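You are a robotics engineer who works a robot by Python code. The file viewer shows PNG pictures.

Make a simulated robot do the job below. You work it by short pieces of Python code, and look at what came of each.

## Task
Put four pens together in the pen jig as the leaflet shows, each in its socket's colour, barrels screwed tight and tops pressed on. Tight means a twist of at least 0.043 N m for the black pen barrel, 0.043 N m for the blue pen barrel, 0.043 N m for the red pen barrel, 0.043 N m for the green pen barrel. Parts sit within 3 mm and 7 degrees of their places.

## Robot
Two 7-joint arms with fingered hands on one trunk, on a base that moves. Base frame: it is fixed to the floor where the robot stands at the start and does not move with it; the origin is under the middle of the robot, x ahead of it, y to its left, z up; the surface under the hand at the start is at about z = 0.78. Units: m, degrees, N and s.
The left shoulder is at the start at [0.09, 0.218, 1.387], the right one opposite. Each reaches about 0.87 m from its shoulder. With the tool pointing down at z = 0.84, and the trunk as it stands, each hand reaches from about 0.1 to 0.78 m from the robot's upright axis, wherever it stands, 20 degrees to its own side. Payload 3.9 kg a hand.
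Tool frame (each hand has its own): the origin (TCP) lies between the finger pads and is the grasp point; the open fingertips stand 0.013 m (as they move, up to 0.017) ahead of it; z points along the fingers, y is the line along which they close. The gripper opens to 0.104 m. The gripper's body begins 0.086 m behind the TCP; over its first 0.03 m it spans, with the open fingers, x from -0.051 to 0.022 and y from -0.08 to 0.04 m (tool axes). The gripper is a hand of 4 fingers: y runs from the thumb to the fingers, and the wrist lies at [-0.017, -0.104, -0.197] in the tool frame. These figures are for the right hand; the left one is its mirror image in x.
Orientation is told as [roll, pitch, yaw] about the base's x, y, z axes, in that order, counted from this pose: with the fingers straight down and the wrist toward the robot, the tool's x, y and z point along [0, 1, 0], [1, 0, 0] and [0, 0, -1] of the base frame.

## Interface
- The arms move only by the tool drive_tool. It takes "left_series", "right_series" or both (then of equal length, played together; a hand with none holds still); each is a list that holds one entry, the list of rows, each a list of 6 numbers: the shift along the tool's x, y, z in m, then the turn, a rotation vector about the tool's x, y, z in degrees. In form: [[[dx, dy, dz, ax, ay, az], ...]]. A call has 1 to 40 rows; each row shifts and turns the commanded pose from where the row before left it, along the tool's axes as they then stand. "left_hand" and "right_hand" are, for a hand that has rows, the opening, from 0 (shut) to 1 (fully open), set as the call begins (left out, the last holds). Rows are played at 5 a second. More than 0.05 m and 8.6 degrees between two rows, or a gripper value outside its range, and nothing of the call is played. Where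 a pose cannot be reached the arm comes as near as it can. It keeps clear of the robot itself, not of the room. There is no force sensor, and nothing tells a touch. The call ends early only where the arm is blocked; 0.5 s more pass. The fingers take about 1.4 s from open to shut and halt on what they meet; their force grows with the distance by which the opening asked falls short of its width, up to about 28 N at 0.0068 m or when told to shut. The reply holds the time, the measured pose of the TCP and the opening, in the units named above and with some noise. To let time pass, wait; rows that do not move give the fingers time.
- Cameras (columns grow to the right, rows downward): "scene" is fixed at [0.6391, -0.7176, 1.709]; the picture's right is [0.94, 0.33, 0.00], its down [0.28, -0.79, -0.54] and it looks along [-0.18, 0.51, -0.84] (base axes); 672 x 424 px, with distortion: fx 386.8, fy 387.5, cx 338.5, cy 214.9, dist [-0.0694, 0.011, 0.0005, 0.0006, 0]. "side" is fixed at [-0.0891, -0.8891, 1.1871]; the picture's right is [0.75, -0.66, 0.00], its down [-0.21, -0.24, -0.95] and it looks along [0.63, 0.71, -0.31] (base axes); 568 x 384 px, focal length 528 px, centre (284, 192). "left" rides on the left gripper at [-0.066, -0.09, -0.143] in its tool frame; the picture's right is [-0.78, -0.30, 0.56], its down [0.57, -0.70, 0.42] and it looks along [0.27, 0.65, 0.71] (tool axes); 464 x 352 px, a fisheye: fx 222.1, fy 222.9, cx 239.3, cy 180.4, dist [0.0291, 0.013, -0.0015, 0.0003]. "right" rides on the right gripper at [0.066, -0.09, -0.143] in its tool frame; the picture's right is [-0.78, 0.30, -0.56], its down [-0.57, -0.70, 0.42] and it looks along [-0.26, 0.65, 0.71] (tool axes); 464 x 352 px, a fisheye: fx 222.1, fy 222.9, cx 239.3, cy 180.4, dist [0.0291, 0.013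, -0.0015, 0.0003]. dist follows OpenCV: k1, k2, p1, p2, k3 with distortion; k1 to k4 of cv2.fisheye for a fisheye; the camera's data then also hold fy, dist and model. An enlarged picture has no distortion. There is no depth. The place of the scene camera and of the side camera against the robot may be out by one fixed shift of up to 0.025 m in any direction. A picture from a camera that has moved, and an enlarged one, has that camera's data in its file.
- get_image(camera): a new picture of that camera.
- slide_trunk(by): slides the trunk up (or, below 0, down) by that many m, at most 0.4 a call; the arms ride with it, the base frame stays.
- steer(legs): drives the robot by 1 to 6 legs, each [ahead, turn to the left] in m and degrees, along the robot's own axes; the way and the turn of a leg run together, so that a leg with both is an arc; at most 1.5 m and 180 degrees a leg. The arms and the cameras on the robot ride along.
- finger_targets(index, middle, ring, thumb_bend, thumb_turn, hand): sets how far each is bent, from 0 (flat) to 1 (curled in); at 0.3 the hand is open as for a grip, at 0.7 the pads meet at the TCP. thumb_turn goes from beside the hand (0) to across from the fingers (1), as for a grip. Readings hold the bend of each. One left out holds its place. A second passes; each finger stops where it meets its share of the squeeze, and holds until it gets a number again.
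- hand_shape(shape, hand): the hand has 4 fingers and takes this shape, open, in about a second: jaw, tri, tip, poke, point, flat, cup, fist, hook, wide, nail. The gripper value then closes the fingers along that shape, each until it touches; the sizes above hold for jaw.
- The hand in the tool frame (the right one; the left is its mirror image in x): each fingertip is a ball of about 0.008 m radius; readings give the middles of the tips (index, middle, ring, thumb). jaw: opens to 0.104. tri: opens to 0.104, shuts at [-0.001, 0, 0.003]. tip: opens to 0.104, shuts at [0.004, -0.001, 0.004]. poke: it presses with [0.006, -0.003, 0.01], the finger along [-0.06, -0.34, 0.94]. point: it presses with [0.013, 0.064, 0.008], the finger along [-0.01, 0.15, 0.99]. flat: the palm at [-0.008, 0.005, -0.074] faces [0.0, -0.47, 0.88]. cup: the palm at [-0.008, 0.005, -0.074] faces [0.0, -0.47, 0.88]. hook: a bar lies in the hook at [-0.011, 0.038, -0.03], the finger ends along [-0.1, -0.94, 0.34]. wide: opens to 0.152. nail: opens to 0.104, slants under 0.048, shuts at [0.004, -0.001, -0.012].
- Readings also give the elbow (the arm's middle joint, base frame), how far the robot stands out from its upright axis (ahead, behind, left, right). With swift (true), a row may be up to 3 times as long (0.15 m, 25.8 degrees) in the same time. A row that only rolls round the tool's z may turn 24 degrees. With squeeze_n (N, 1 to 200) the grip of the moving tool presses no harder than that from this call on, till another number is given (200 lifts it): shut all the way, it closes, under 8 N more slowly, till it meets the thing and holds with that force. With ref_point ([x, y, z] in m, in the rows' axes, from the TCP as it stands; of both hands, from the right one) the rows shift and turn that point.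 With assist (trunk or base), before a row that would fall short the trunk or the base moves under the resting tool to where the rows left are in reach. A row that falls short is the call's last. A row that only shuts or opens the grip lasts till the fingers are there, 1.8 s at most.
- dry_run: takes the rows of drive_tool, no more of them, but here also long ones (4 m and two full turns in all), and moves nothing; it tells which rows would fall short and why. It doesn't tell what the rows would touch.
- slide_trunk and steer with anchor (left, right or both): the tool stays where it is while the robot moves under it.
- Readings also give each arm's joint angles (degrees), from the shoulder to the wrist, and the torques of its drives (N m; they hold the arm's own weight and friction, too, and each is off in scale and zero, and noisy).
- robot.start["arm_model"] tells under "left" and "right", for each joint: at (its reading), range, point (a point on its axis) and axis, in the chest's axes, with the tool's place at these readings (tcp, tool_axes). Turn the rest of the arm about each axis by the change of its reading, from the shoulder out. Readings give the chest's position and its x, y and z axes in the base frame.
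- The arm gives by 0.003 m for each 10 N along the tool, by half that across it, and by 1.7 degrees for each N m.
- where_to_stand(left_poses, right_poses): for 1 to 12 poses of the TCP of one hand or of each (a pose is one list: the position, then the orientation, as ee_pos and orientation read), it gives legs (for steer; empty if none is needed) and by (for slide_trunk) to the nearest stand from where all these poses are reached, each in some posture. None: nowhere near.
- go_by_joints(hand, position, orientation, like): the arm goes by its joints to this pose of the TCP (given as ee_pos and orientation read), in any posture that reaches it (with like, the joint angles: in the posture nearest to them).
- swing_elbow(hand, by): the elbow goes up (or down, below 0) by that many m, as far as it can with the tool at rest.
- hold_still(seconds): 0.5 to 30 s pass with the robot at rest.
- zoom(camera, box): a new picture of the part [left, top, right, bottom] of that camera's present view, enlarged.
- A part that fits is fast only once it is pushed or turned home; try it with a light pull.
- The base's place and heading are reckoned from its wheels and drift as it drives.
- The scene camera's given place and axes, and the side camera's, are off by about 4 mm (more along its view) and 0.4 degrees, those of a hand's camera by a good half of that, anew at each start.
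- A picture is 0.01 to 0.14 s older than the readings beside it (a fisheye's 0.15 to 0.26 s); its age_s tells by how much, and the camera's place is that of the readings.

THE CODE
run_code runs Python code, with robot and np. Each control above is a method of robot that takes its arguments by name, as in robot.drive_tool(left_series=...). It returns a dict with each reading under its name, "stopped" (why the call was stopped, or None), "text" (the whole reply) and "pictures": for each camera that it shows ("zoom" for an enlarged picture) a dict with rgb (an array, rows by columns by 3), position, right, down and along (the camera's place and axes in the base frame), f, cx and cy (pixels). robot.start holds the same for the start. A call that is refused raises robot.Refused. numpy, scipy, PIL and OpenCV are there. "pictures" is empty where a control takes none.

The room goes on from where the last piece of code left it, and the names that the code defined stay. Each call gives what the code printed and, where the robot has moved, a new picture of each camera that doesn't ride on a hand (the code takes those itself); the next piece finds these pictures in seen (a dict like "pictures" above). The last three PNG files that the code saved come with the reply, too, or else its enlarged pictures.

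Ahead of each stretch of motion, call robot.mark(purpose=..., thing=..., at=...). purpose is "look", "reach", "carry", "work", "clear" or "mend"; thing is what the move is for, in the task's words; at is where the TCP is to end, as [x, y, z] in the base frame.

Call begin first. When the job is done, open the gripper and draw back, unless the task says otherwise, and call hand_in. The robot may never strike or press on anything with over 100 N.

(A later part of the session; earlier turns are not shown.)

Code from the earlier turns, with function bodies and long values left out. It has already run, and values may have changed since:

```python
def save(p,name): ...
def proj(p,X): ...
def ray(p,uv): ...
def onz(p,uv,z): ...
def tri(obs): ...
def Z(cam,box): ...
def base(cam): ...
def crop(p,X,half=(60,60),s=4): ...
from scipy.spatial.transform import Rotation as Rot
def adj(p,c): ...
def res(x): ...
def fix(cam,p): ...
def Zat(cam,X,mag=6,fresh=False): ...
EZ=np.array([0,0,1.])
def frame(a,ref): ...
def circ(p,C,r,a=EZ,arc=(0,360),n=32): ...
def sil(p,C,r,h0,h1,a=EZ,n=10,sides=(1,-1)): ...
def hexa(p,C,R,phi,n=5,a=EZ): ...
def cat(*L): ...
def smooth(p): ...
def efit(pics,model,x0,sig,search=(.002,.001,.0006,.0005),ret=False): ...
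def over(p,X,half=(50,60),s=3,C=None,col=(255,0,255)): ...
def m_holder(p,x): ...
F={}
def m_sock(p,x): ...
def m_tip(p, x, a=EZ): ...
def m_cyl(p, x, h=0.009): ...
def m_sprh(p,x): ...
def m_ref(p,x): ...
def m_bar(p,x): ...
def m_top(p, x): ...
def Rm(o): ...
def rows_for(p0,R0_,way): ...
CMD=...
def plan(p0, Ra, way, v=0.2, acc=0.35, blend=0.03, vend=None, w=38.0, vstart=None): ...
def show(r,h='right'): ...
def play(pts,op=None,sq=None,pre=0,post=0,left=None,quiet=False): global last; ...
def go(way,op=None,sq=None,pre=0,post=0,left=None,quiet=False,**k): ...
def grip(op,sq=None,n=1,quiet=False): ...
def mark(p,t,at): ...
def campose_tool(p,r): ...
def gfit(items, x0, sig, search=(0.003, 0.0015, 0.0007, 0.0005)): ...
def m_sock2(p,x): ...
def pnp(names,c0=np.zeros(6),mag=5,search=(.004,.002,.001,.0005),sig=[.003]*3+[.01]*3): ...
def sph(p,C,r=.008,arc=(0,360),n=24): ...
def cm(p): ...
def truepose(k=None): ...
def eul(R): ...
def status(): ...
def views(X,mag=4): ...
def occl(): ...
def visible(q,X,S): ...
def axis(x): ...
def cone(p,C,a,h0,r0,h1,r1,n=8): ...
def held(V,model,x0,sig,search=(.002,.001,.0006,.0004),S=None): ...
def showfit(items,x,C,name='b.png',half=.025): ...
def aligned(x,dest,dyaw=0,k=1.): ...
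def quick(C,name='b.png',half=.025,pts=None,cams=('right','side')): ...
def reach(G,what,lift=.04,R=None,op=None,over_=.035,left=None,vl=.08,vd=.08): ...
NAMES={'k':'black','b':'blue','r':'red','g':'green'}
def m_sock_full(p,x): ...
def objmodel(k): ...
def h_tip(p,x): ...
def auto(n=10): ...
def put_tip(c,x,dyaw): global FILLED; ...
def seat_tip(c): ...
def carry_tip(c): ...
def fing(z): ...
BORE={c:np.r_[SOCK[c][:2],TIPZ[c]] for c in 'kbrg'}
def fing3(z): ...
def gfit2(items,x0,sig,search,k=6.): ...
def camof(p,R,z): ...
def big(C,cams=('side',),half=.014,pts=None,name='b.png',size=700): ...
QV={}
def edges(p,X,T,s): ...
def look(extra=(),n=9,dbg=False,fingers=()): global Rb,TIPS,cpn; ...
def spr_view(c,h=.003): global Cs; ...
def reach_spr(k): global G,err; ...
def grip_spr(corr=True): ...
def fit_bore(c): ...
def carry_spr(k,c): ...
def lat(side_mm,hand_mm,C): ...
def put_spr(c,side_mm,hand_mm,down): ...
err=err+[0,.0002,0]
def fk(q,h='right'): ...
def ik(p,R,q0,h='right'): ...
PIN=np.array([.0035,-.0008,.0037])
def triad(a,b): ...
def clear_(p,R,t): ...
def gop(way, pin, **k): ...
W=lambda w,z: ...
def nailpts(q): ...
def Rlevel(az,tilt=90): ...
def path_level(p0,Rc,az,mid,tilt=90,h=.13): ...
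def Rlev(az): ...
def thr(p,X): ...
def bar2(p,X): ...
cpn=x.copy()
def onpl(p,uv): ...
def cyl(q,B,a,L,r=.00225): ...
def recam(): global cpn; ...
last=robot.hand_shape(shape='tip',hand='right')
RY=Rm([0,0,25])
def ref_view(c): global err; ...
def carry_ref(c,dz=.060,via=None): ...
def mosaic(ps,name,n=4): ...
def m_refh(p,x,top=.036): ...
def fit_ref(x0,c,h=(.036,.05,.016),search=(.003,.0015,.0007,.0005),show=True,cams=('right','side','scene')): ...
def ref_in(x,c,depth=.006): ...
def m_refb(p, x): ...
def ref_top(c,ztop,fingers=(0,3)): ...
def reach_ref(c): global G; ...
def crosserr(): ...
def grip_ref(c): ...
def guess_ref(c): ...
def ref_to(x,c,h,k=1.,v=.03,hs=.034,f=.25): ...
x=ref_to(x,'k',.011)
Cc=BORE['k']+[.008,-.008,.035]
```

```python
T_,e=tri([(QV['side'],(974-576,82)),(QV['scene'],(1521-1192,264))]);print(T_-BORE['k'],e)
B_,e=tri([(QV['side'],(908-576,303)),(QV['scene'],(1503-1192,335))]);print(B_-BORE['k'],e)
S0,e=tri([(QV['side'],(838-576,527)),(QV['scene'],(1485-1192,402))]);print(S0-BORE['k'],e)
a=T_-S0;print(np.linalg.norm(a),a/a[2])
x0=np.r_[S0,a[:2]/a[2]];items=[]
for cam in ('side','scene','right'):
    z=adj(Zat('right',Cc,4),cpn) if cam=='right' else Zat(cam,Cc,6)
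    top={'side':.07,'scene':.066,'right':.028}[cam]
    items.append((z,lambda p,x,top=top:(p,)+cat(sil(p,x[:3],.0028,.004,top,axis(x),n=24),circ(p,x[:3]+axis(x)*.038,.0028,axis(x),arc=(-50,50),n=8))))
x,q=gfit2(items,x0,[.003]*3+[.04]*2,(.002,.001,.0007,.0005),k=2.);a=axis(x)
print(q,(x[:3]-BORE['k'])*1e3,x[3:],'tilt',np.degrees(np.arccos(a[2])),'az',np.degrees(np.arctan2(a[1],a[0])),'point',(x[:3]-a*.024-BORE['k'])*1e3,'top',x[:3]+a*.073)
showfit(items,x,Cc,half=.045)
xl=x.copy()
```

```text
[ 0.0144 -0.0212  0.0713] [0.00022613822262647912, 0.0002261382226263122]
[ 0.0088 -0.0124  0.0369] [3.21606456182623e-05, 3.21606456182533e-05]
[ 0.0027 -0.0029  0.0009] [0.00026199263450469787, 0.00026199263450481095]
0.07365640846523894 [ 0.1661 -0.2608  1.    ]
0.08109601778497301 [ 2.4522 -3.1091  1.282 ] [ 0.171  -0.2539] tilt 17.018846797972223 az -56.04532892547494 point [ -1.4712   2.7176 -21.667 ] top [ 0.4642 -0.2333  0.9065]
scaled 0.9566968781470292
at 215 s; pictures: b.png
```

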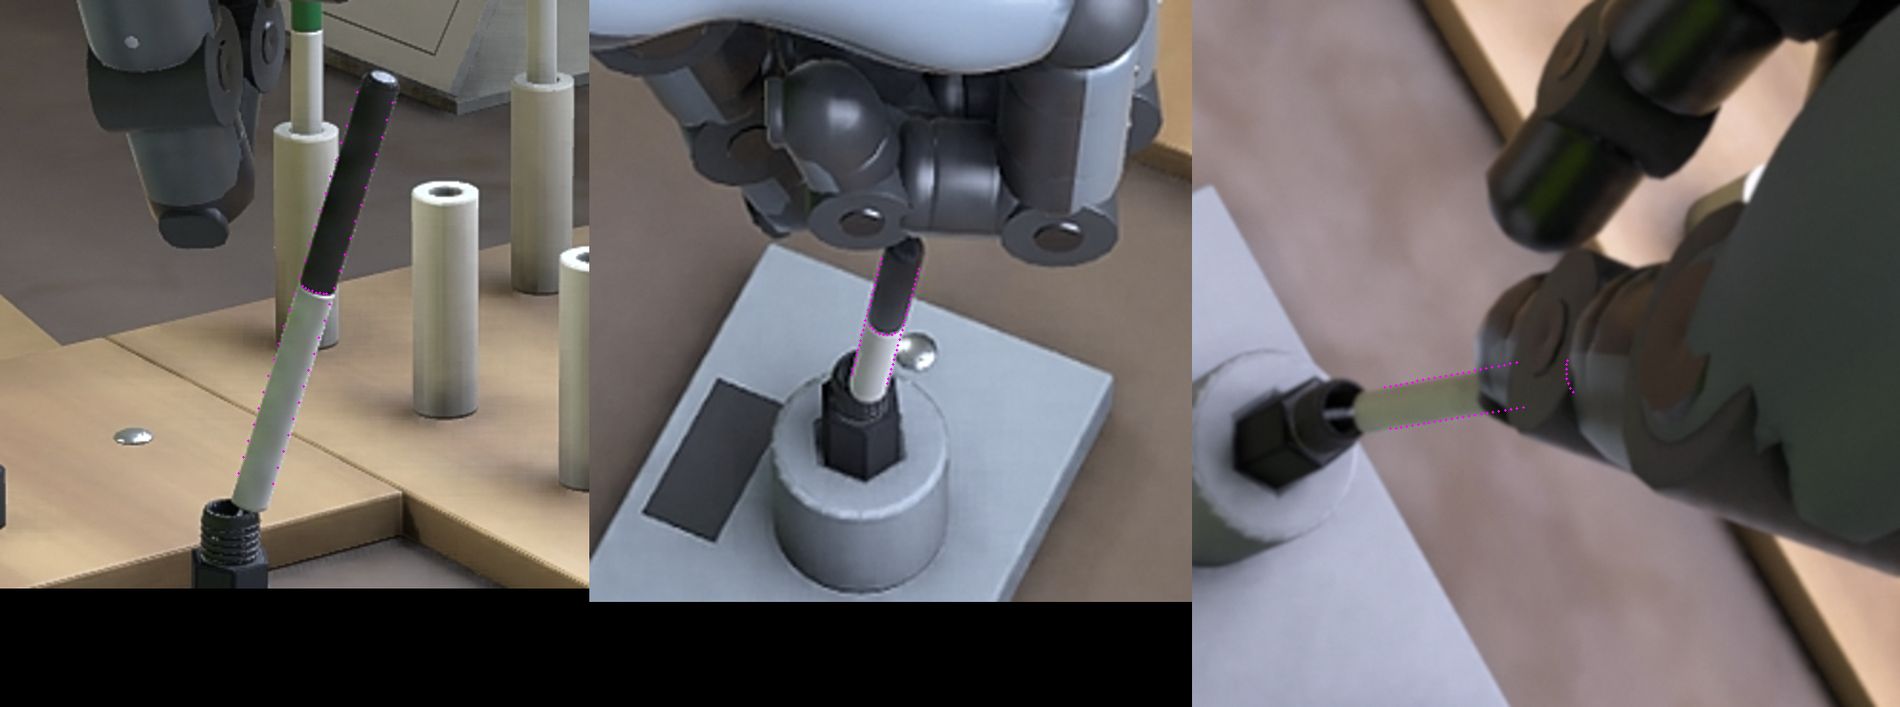

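```python
a=axis(xl);ax=np.cross(EZ,a);Rt=Rot.from_rotvec(ax/np.linalg.norm(ax)*np.arccos(a[2])).as_matrix()
RT=Rt@RY;G=xl[:3]+a*.062
PINR=np.array([.0040,-.0010,.0035])
o_=np.array([.0020,-.0018,-.0005]);tgt=G-RT@PINR-o_
mark('mend','black refill',tgt)
p0,Rc=CMD['right'];print(tgt,p0)
go([(tgt,RT,.03)],op=.17,pre=1,post=1,w=15)
def rel_view(xl,half=.03):
    global err
    look(['sock_k'],fingers=(0,3));p,R=status();err=p+R@PINR-G;print('err',err,'cross,along',crosserr())
    big(G-[0,0,.005],cams=('right','side','scene'),half=half,size=600,pts=lambda z:np.vstack([fing(z),sil(z,xl[:3],.0028,.03,.073,axis(xl))[0]]))
rel_view(xl)
```

```text
[ 0.4635 -0.2327  0.8986] [ 0.4502 -0.2106  0.8962]
t 216.9 stop None pos [0.4631, -0.2342, 0.8978] cmd [ 0.4635 -0.2327  0.8986] ori [16.9, 2.5, 25.5] w 0.0162 tips [[0.0086, 0.0159, 0.0042], [-0.0111, -0.0027, -0.0463], [-0.0302, -0.0076, -0.054], [0.0, -0.0164, 0.0021]]
pnp ['sock_k', 'sock_b', 'sock_r', 'spr2', 'spr4', 'spr1', 'ref_g', 'hold_k', 'spr3'] q 0.097 tips [[0.0084, 0.016, 0.004], [0.0001, -0.0164, 0.002]]
true [ 0.4655 -0.2347  0.8962] true-cmd [ 0.0021 -0.002  -0.0024] true-read [ 0.0024 -0.0005 -0.0016] eul [16.5513  2.7234 25.5808] pinch [ 0.4632 -0.2304  0.8945]
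err [ 0.0001 -0.0002 -0.002 ] cross,along (np.float64(-0.0007438584130111889), np.float64(-0.00019394784313440865))
[(426, 426, 3), (624, 624, 3), (568, 568, 3)]
at 217 s; pictures: scene, side, b.png
```

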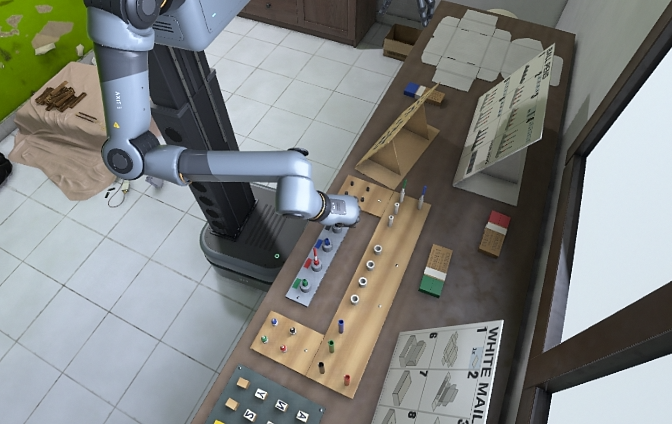

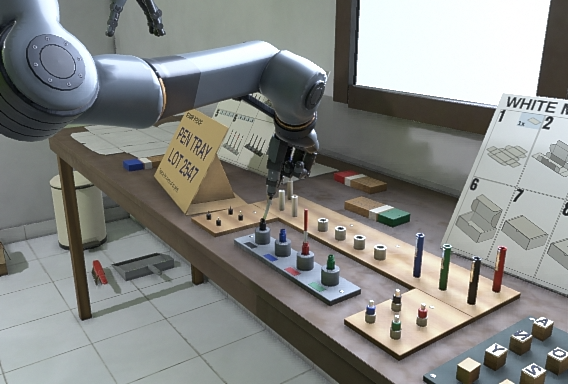

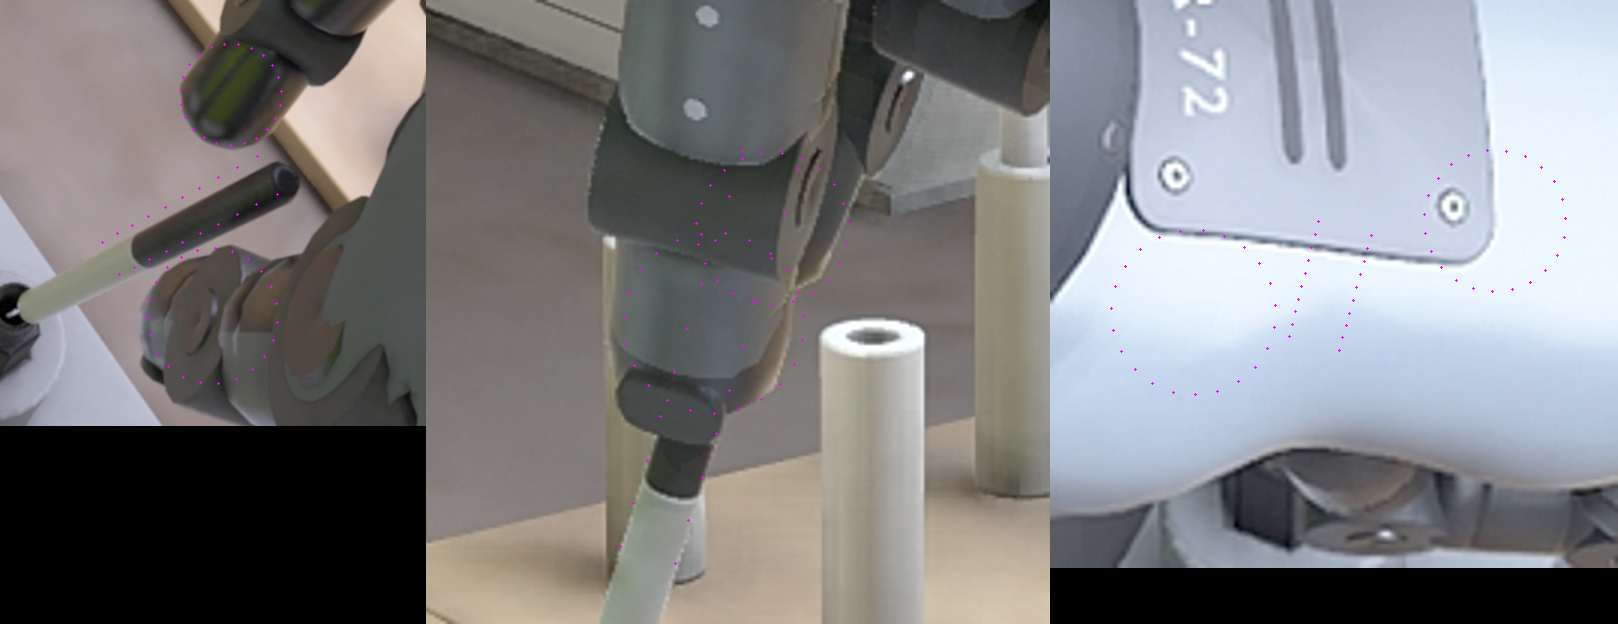

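```python
r=grip(.022,sq=3,n=6);print(r['right_bend'])
def fit_full(x0,cams=('side','right'),tops={'side':.05,'scene':.034,'right':.045},c='k',half=.04):
    x0=np.array(x0,float);items=[];Cc=x0[:3]+axis(x0)*.03
    for cam in cams:
        z=adj(Zat('right',Cc,4),cpn) if cam=='right' else Zat(cam,Cc,6)
        items.append((z,lambda p,x,top=tops[cam]:(p,)+cat(sil(p,x[:3],.0028,max(.003,BORE[c][2]-x0[2]+.005),top,axis(x),n=24),circ(p,x[:3]+axis(x)*.0383,.0028,axis(x),arc=(-50,50),n=10))))
    x,q=gfit2(items,x0,[.003]*3+[.04]*2,(.003,.0015,.0007,.0005),k=2.);a=axis(x)
    print('q',round(q,3),'shoulder',((x[:3]-BORE[c])*1e3).round(1),'point',((x[:3]-a*.024-BORE[c])*1e3).round(1),'tilt',np.degrees(np.arctan(x[3:])).round(1))
    ims=[]
    for p,fn in items:
        sc=p['f']/((Cc-p['position'])@p['along']);hh=int(half*sc*1.15);s=max(1,int(round(350/hh)))
        ims.append(over(p,np.vstack([fn(p,x)[1],circ(p,BORE[c],.0035,n=16)[0]]),(hh,hh),s,C=Cc))
    mosaic(ims,'b.png',3);return x
look(['sock_k'],fingers=(0,3));status()
x=fit_full(xl)
```

```text
t 218.9 stop None pos [0.463, -0.2341, 0.8977] cmd [ 0.4635 -0.2327  0.8986] ori [17.0, 2.6, 25.4] w 0.0072 tips [[0.0076, 0.009, 0.0035], [-0.0112, -0.0027, -0.0513], [-0.0297, -0.0066, -0.0593], [0.0006, -0.0084, 0.0027]]
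[0.7, 0.97, 0.98, 0.68, 1.0]
pnp ['sock_k', 'sock_b', 'sock_r', 'spr2', 'spr4', 'spr1', 'ref_g', 'hold_k', 'spr3'] q 0.079 tips [[0.0074, 0.009, 0.0034], [0.0006, -0.0084, 0.0028]]
true [ 0.4647 -0.2344  0.8972] true-cmd [ 0.0012 -0.0017 -0.0014] true-read [ 0.0017 -0.0003 -0.0005] eul [16.8713  2.7452 25.4785] pinch [ 0.4628 -0.23    0.8954]
q 0.055 shoulder [ 2.3 -3.3  1.6] point [ -1.8   2.3 -21.4] tilt [ 10.3 -13.7]
at 219 s; pictures: scene, side, b.png
```

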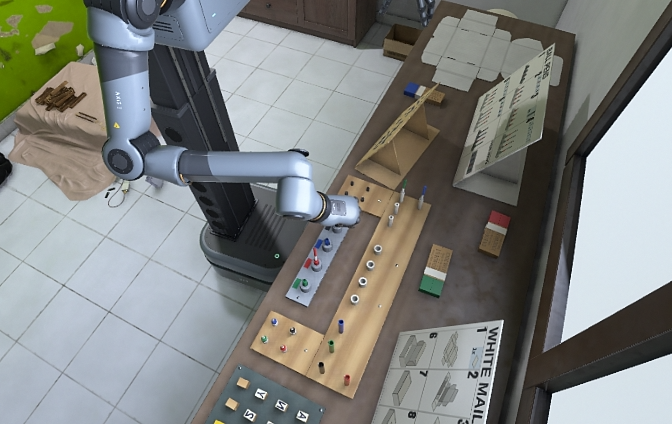

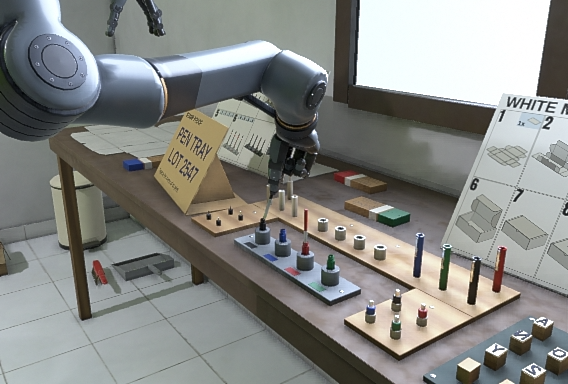

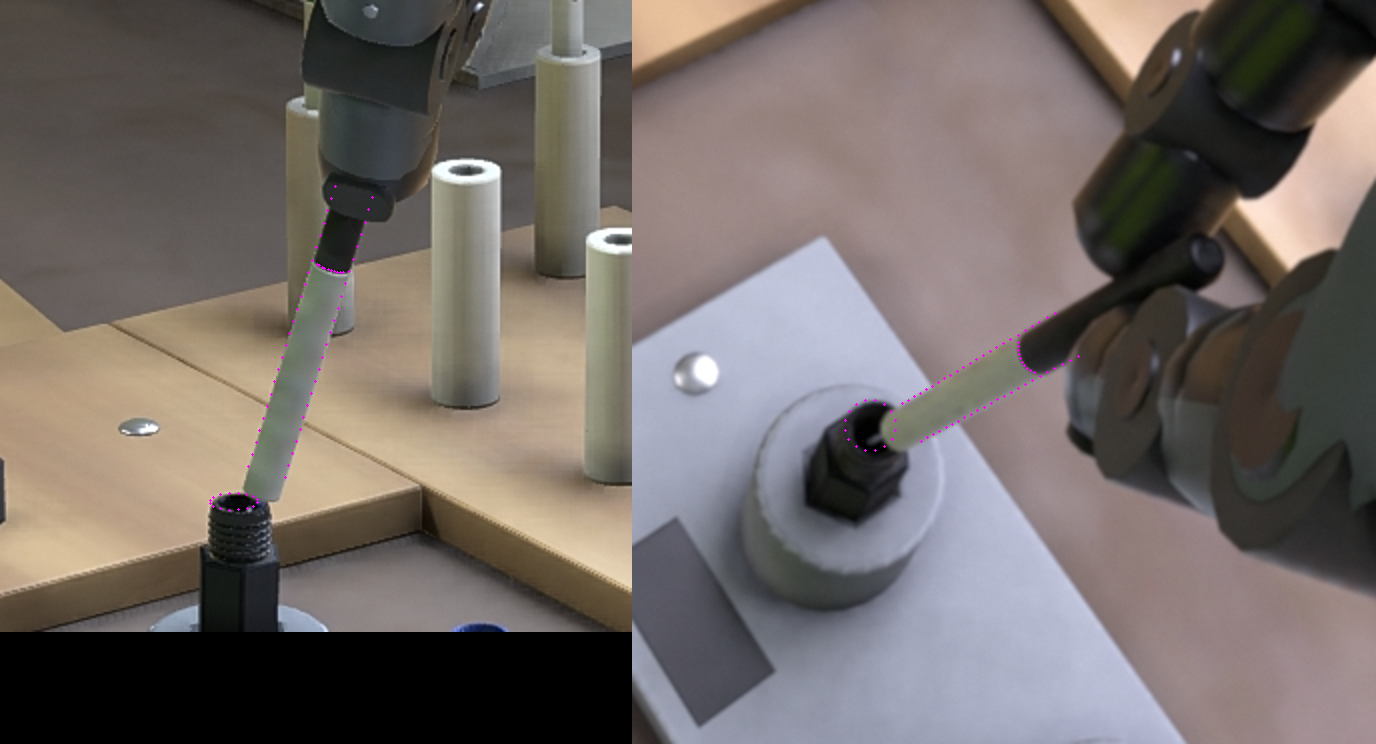

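```python
def aligned(x,dest,dyaw=0,k=1.):
    a=axis(x);ax=np.cross(a,EZ);n=np.linalg.norm(ax);ax=ax/max(n,1e-9)*np.arcsin(n)
    Rc=(Rot.from_rotvec([0,0,np.radians(dyaw)])*Rot.from_rotvec(ax*k)).as_matrix()
    p,R=truepose();pn=np.array(dest)+Rc@(p-x[:3])
    return CMD['right'][0]+pn-p,Rc@CMD['right'][1]
tg,Rn=aligned(x,BORE['k']+[0,0,.013]);print(tg,eul(Rn))
go([(tg,Rn,.02)],w=12,post=2)
look(['sock_k'],fingers=(0,3));status()
x=fit_full([*(BORE['k']+[0,0,.013]),0,0],cams=('side','right','scene'))
```

```text
[ 0.4501 -0.2146  0.914 ] [ 0.246  -0.7742 25.1185]
t 221.0 stop None pos [0.4492, -0.2165, 0.9127] cmd [ 0.4501 -0.2146  0.914 ] ori [0.4, -0.8, 25.1] w 0.0072 tips [[0.0076, 0.009, 0.0035], [-0.0112, -0.0027, -0.0513], [-0.0297, -0.0066, -0.0593], [0.0006, -0.0084, 0.0027]]
pnp ['sock_k', 'sock_b', 'spr2', 'sock_r', 'spr1', 'spr4', 'spr3', 'ref_g', 'ref_b'] q 0.101 tips [[0.0074, 0.0091, 0.0034], [0.0007, -0.0084, 0.0027]]
true [ 0.4512 -0.2164  0.9141] true-cmd [ 0.0011 -0.0018  0.0001] true-read [0.002  0.0001 0.0014] eul [ 0.2216 -0.7022 25.1246] pinch [ 0.4498 -0.2126  0.9111]
q 0.079 shoulder [-0.8 -0.7 14.5] point [-1.  -1.  -9.5] tilt [0.6 0.7]
scaled 0.9387351778656127
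at 221 s; pictures: scene, side, b.png
```

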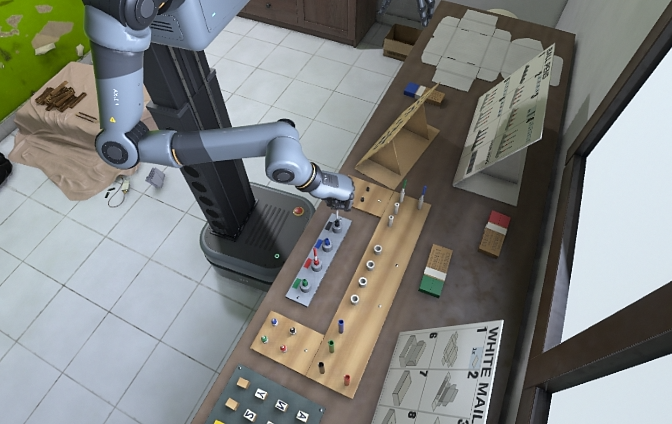

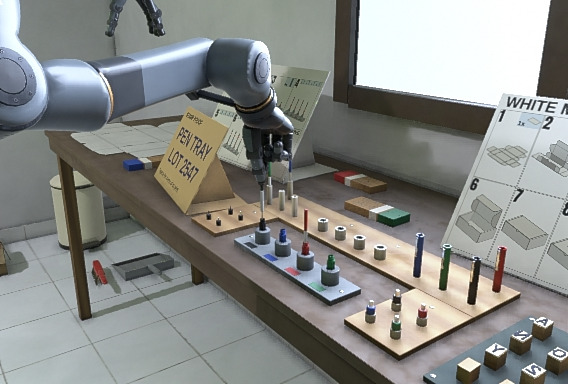

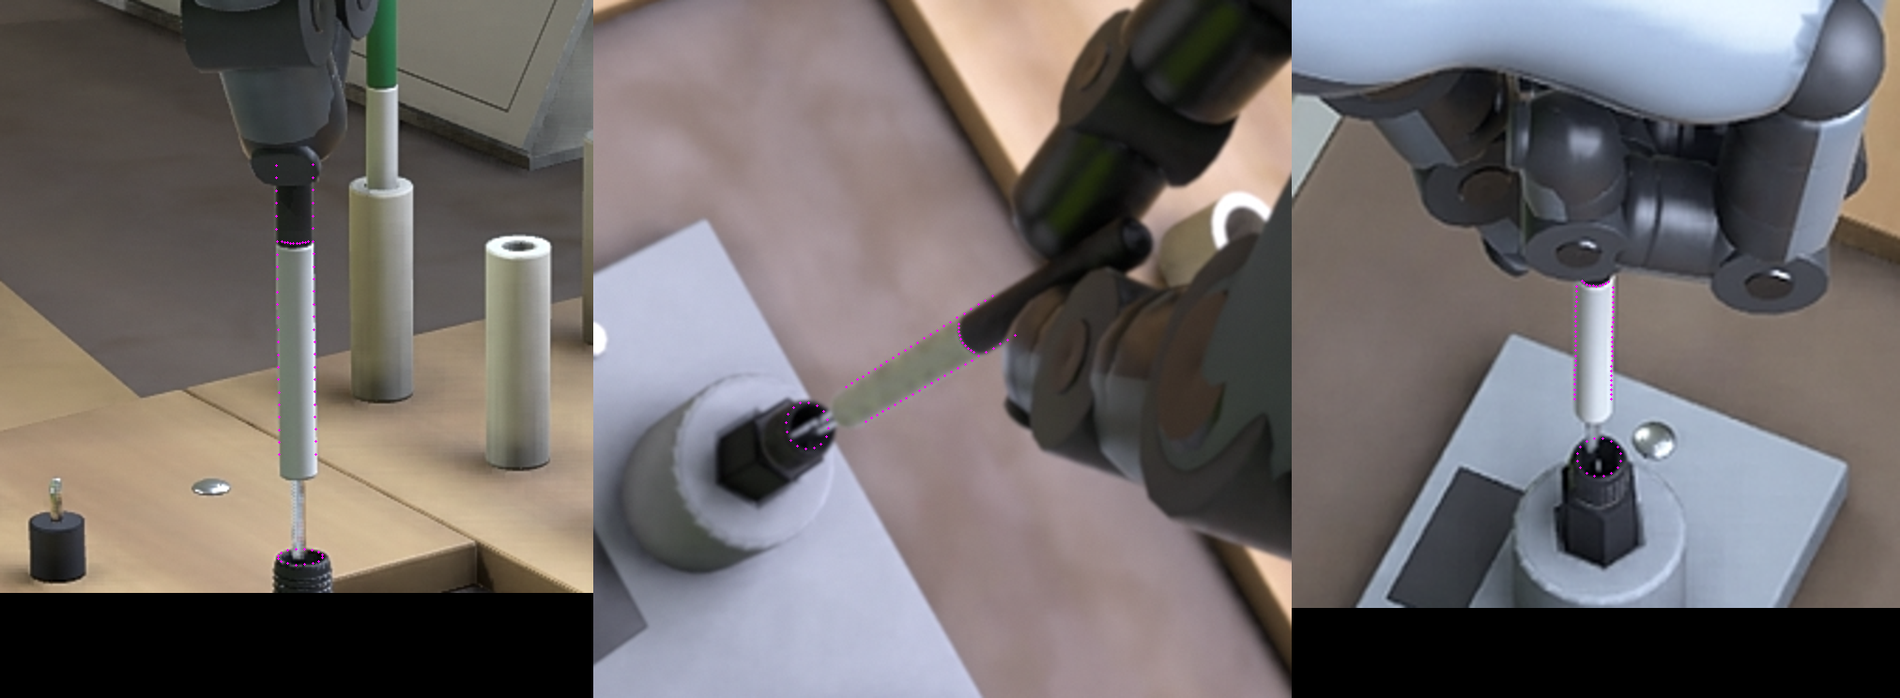

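```python
old=BORE['k'].copy();fit_bore('k');print((BORE['k']-old)*1e3)
big(BORE['k']+[0,0,.003],cams=('right','side','scene'),half=.012,size=600,pts=lambda q:np.vstack([circ(q,BORE['k'],.0035)[0],sil(q,BORE['k'],.0045,-.007,-.001)[0],sil(q,x[:3],.0011,-.02,0,axis(x))[0],circ(q,x[:3],.0028)[0]]))
```

```text
bore k [0.0002 0.0002 0.8355] 0.15999084010058898
[ 0.1654 -0.2817  0.1328]
[(630, 630, 3), (640, 640, 3), (594, 594, 3)]
at 221 s; pictures: b.png
```

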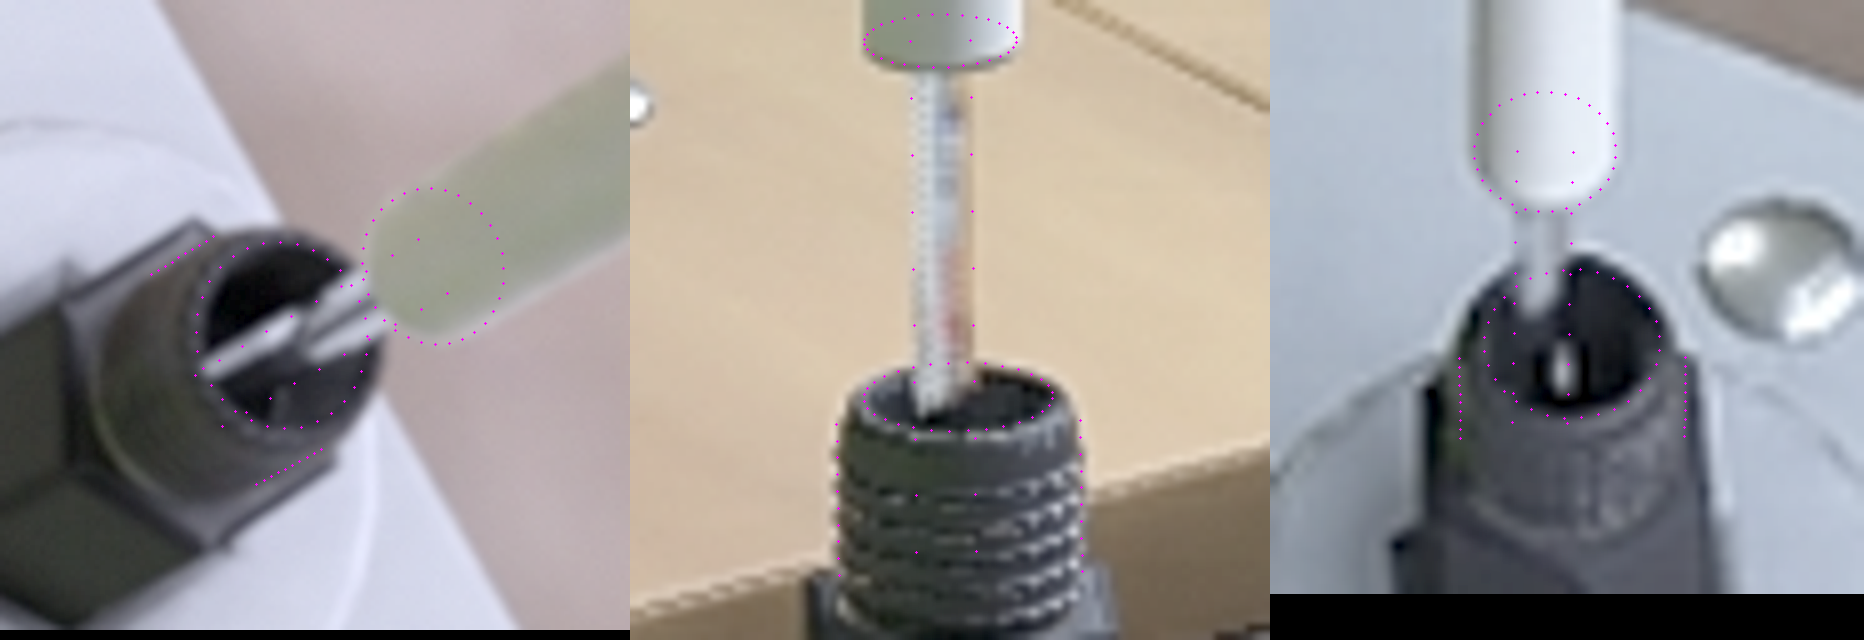

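```python
def ref_step(x,c,h,v=.012,cams=('side','right','scene'),g=1.):
    p0,Rc=CMD['right'];ctr=x[:3]-axis(x)*.012;d=BORE[c]-ctr;d[2]=BORE[c][2]+h-x[2];d[:2]*=g
    go([(p0+[d[0],d[1],d[2]*.25],Rc,v),(p0+d,Rc,v)],blend=.002,post=2,quiet=True)
    look(['sock_'+c],fingers=(0,3));status();print(last['right_width'],last['right_bend'])
    return fit_full([*(BORE[c]+[0,0,h]),x[3],x[4]],cams=cams,c=c,tops={'side':.05,'scene':.03,'right':.045})
x=ref_step(x,'k',.006)
```

```text
pnp ['sock_k', 'sock_b', 'spr2', 'sock_r', 'spr1', 'spr4', 'spr3', 'ref_g', 'ref_b'] q 0.1 tips [[0.0074, 0.009, 0.0034], [0.0006, -0.0084, 0.0027]]
true [ 0.4528 -0.2164  0.9044] true-cmd [ 0.0017 -0.0023 -0.0012] true-read [ 0.0011 -0.0006  0.0001] eul [ 0.2419 -0.6799 25.1535] pinch [ 0.4515 -0.2126  0.9014]
0.0072 [0.7, 0.97, 0.98, 0.68, 1.0]
q 0.072 shoulder [ 0.6 -0.6  4.8] point [  0.4  -0.9 -19.2] tilt [0.6 0.8]
scaled 0.9368836291913215
at 222 s; pictures: scene, side, b.png
```

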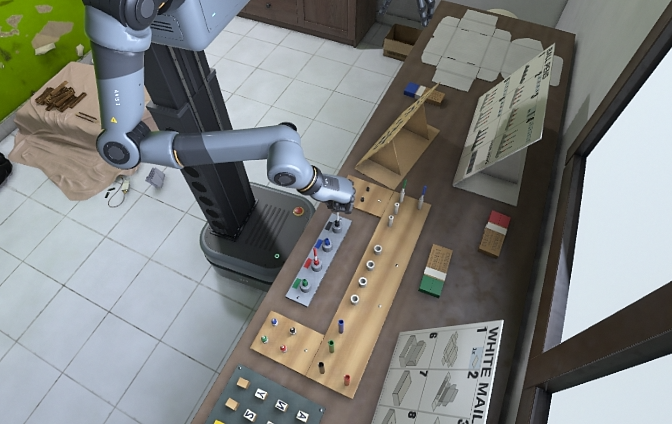

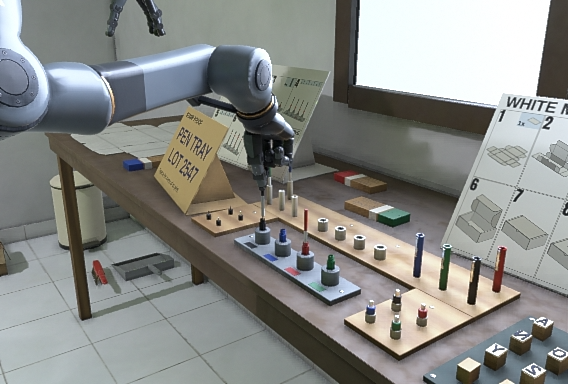

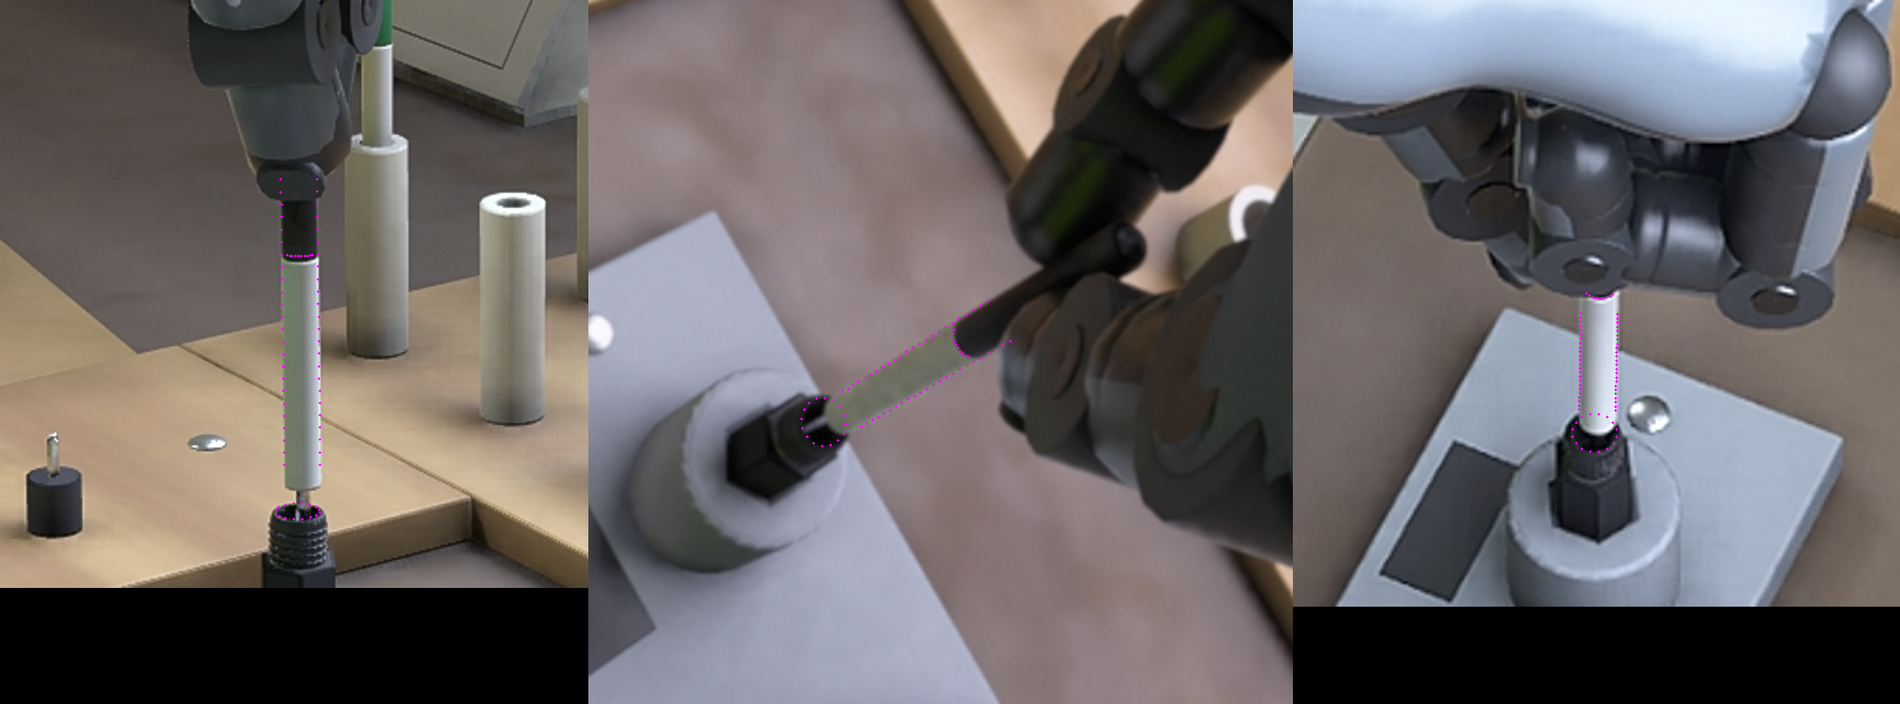

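```python
x=ref_step(x,'k',.0012,v=.006)
```

```text
pnp ['sock_k', 'sock_b', 'spr2', 'sock_r', 'spr1', 'spr4', 'spr3', 'ref_g', 'ref_b'] q 0.101 tips [[0.0074, 0.0091, 0.0034], [0.0007, -0.0084, 0.0026]]
true [ 0.4525 -0.2156  0.9011] true-cmd [ 0.0019 -0.0022 -0.001 ] true-read [ 0.0019 -0.0008  0.0003] eul [ 0.2728 -0.7719 25.0987] pinch [ 0.4511 -0.2117  0.8981]
0.0072 [0.7, 0.97, 0.98, 0.68, 1.0]
q 0.076 shoulder [0.3 0.3 1.2] point [ -0.   -0.1 -22.8] tilt [0.8 0.8]
scaled 0.9415262636273538
at 224 s; pictures: scene, side, b.png
```

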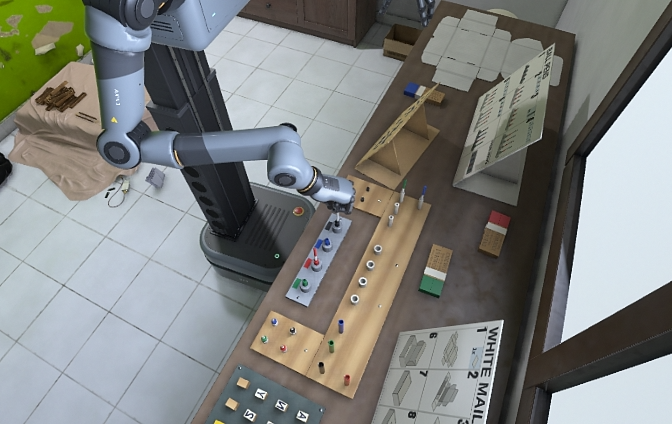

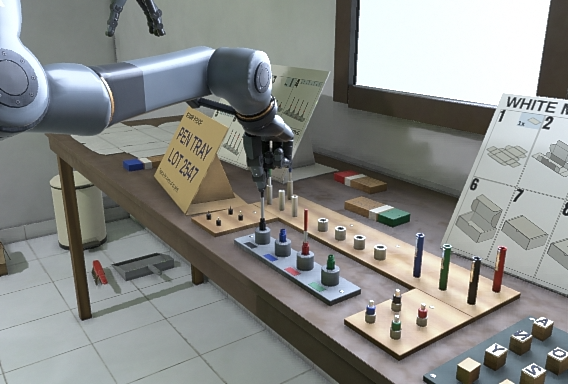

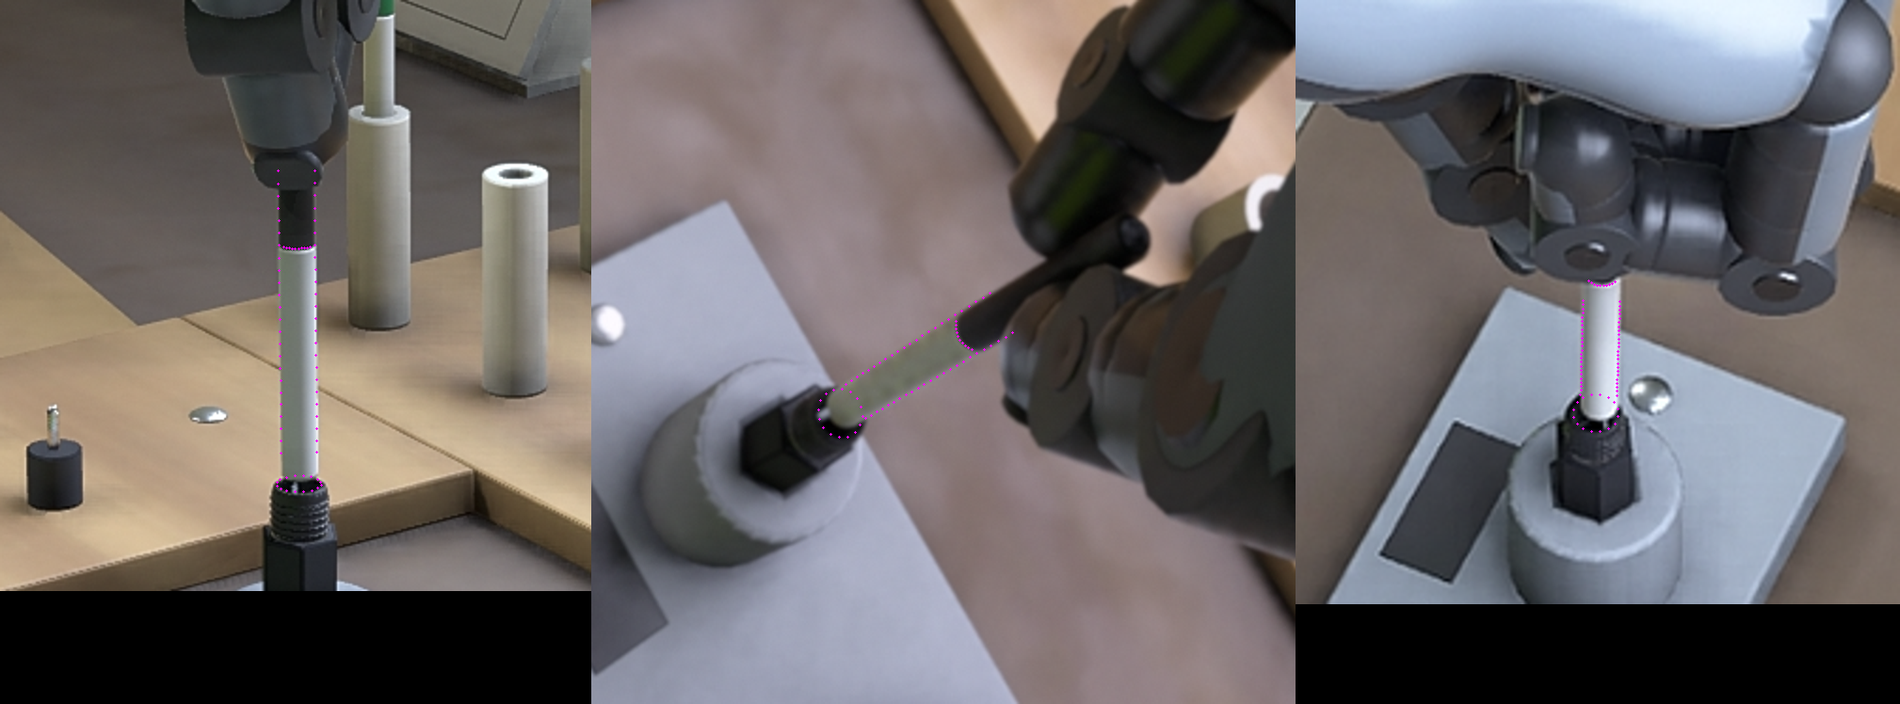

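```python
x=ref_step(x,'k',-.003,v=.006,cams=('side','right'))
```

```text
pnp ['sock_k', 'sock_b', 'spr2', 'sock_r', 'spr1', 'spr4', 'spr3', 'ref_g', 'ref_b'] q 0.095 tips [[0.0074, 0.009, 0.0034], [0.0007, -0.0084, 0.0026]]
true [ 0.4526 -0.2156  0.8976] true-cmd [ 0.0021 -0.0021 -0.0002] true-read [ 0.0014 -0.0007 -0.0002] eul [ 0.2701 -0.7678 25.1004] pinch [ 0.4512 -0.2118  0.8946]
0.0072 [0.7, 0.97, 0.98, 0.68, 1.0]
q 0.066 shoulder [ 1.   0.9 -2.4] point [  0.9   0.9 -26.4] tilt [ 0.1 -0. ]
at 225 s; pictures: scene, side, b.png
```

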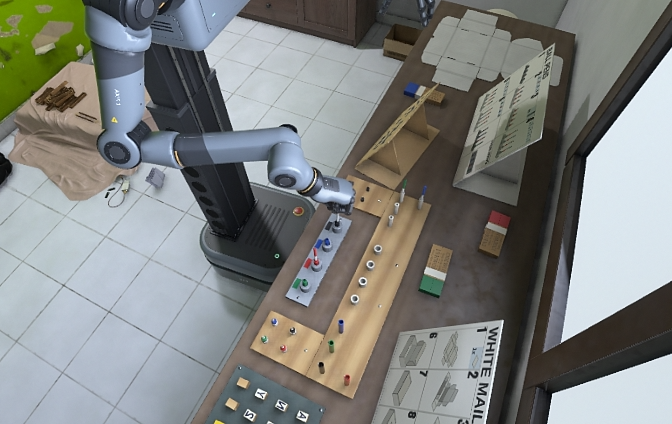

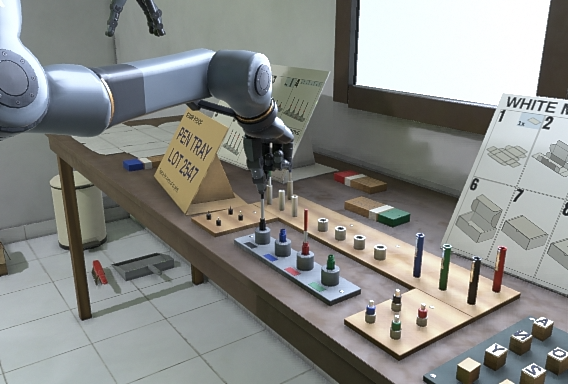

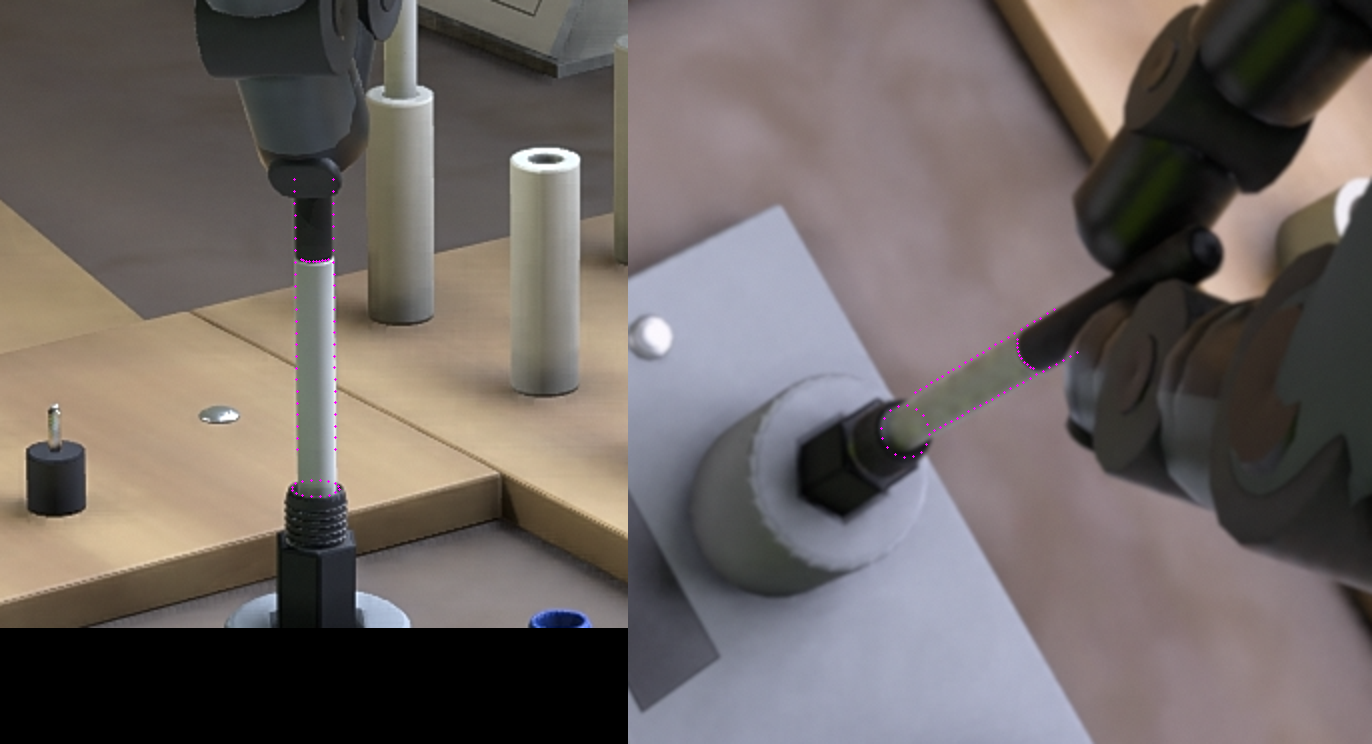

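```python
def ref_finish(c,dz=.011):
    p0,Rc=CMD['right']
    go([(p0-[0,0,dz],Rc,.015)],quiet=True);print(last['right_width'])
    mark('clear',NAMES[c]+' refill',CMD['right'][0])
    grip(.17,n=2,quiet=True)
    look(['sock_'+c],fingers=(0,3))
    return fit_full([*(BORE[c]-[0,0,.0195]),0,0],c=c,tops={'side':.055,'right':.066})
x=ref_finish('k')
```

```text
0.0072
pnp ['sock_k', 'sock_b', 'spr2', 'sock_r', 'spr1', 'spr4', 'spr3', 'ref_g', 'ref_b', 'hold_k'] q 0.1 tips [[0.008, 0.0155, 0.0037], [-0.0001, -0.0169, 0.0019]]
q 0.065 shoulder [  0.4   0.6 -19.4] point [  0.6   0.7 -43.4] tilt [-0.5 -0.4]
at 227 s; pictures: scene, side, b.png
```

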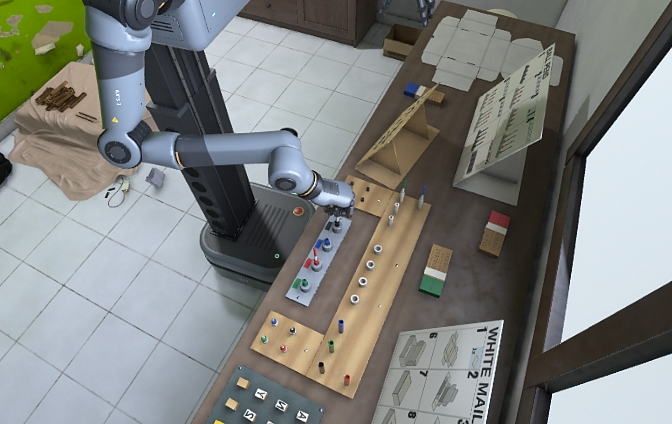

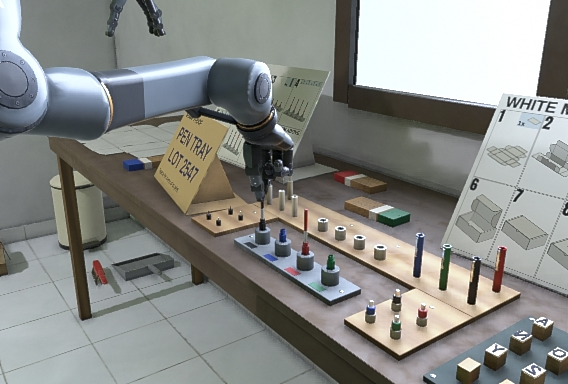

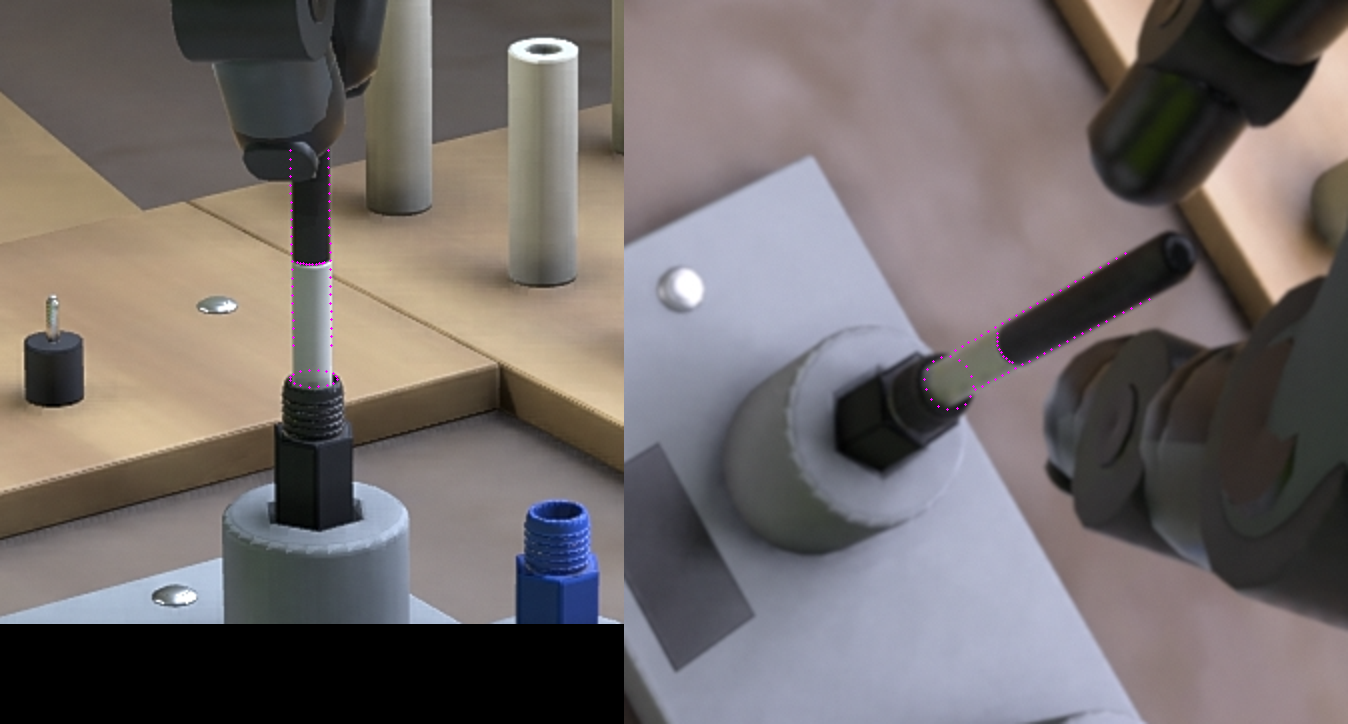

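```python
OFF=np.array([.0014,-.0015,-.0017]);PIN0=PIN.copy();PIN=PINR.copy()
def reach_ref(c):
    global G
    G=np.array([*F['ref_'+c][:2],.8868-.012])
    tgt=G-RY@PIN-OFF;p0,Rc=CMD['right'];mark('reach',NAMES[c]+' refill',tgt)
    go([(p0+[0,0,.02],Rc,.08),(p0+[0,0,.04],Rc,.15),(tgt+[0,0,.045],RY),(tgt,RY,.06)],blend=.015,post=2)
    ref_view(c)
reach_ref('g')
```

```text
t 230.5 stop None pos [0.5904, -0.0679, 0.8775] cmd [ 0.5906 -0.0651  0.88  ] ori [0.1, -0.1, 25.1] w 0.0174 tips [[0.0085, 0.0152, 0.0049], [-0.0113, -0.004, -0.046], [-0.0306, -0.0067, -0.0545], [-0.0001, -0.0169, 0.0018]]
pnp ['ref_g', 'spr3', 'spr1', 'spr4'] q 0.101 tips [[0.0084, 0.0155, 0.0048], [-0.0001, -0.0169, 0.0017]]
true [ 0.5926 -0.0674  0.8783] true-cmd [ 0.002  -0.0022 -0.0017] true-read [0.0022 0.0005 0.0008] eul [-0.0596  0.059  25.2006] pinch [ 0.5902 -0.0639  0.8751]
err [ 0.0006 -0.0007  0.    ] cross -0.0009422092495496949 along -0.00011017243082025351
[(716, 716, 3), (700, 700, 3)]
at 231 s; pictures: scene, side, b.png
```

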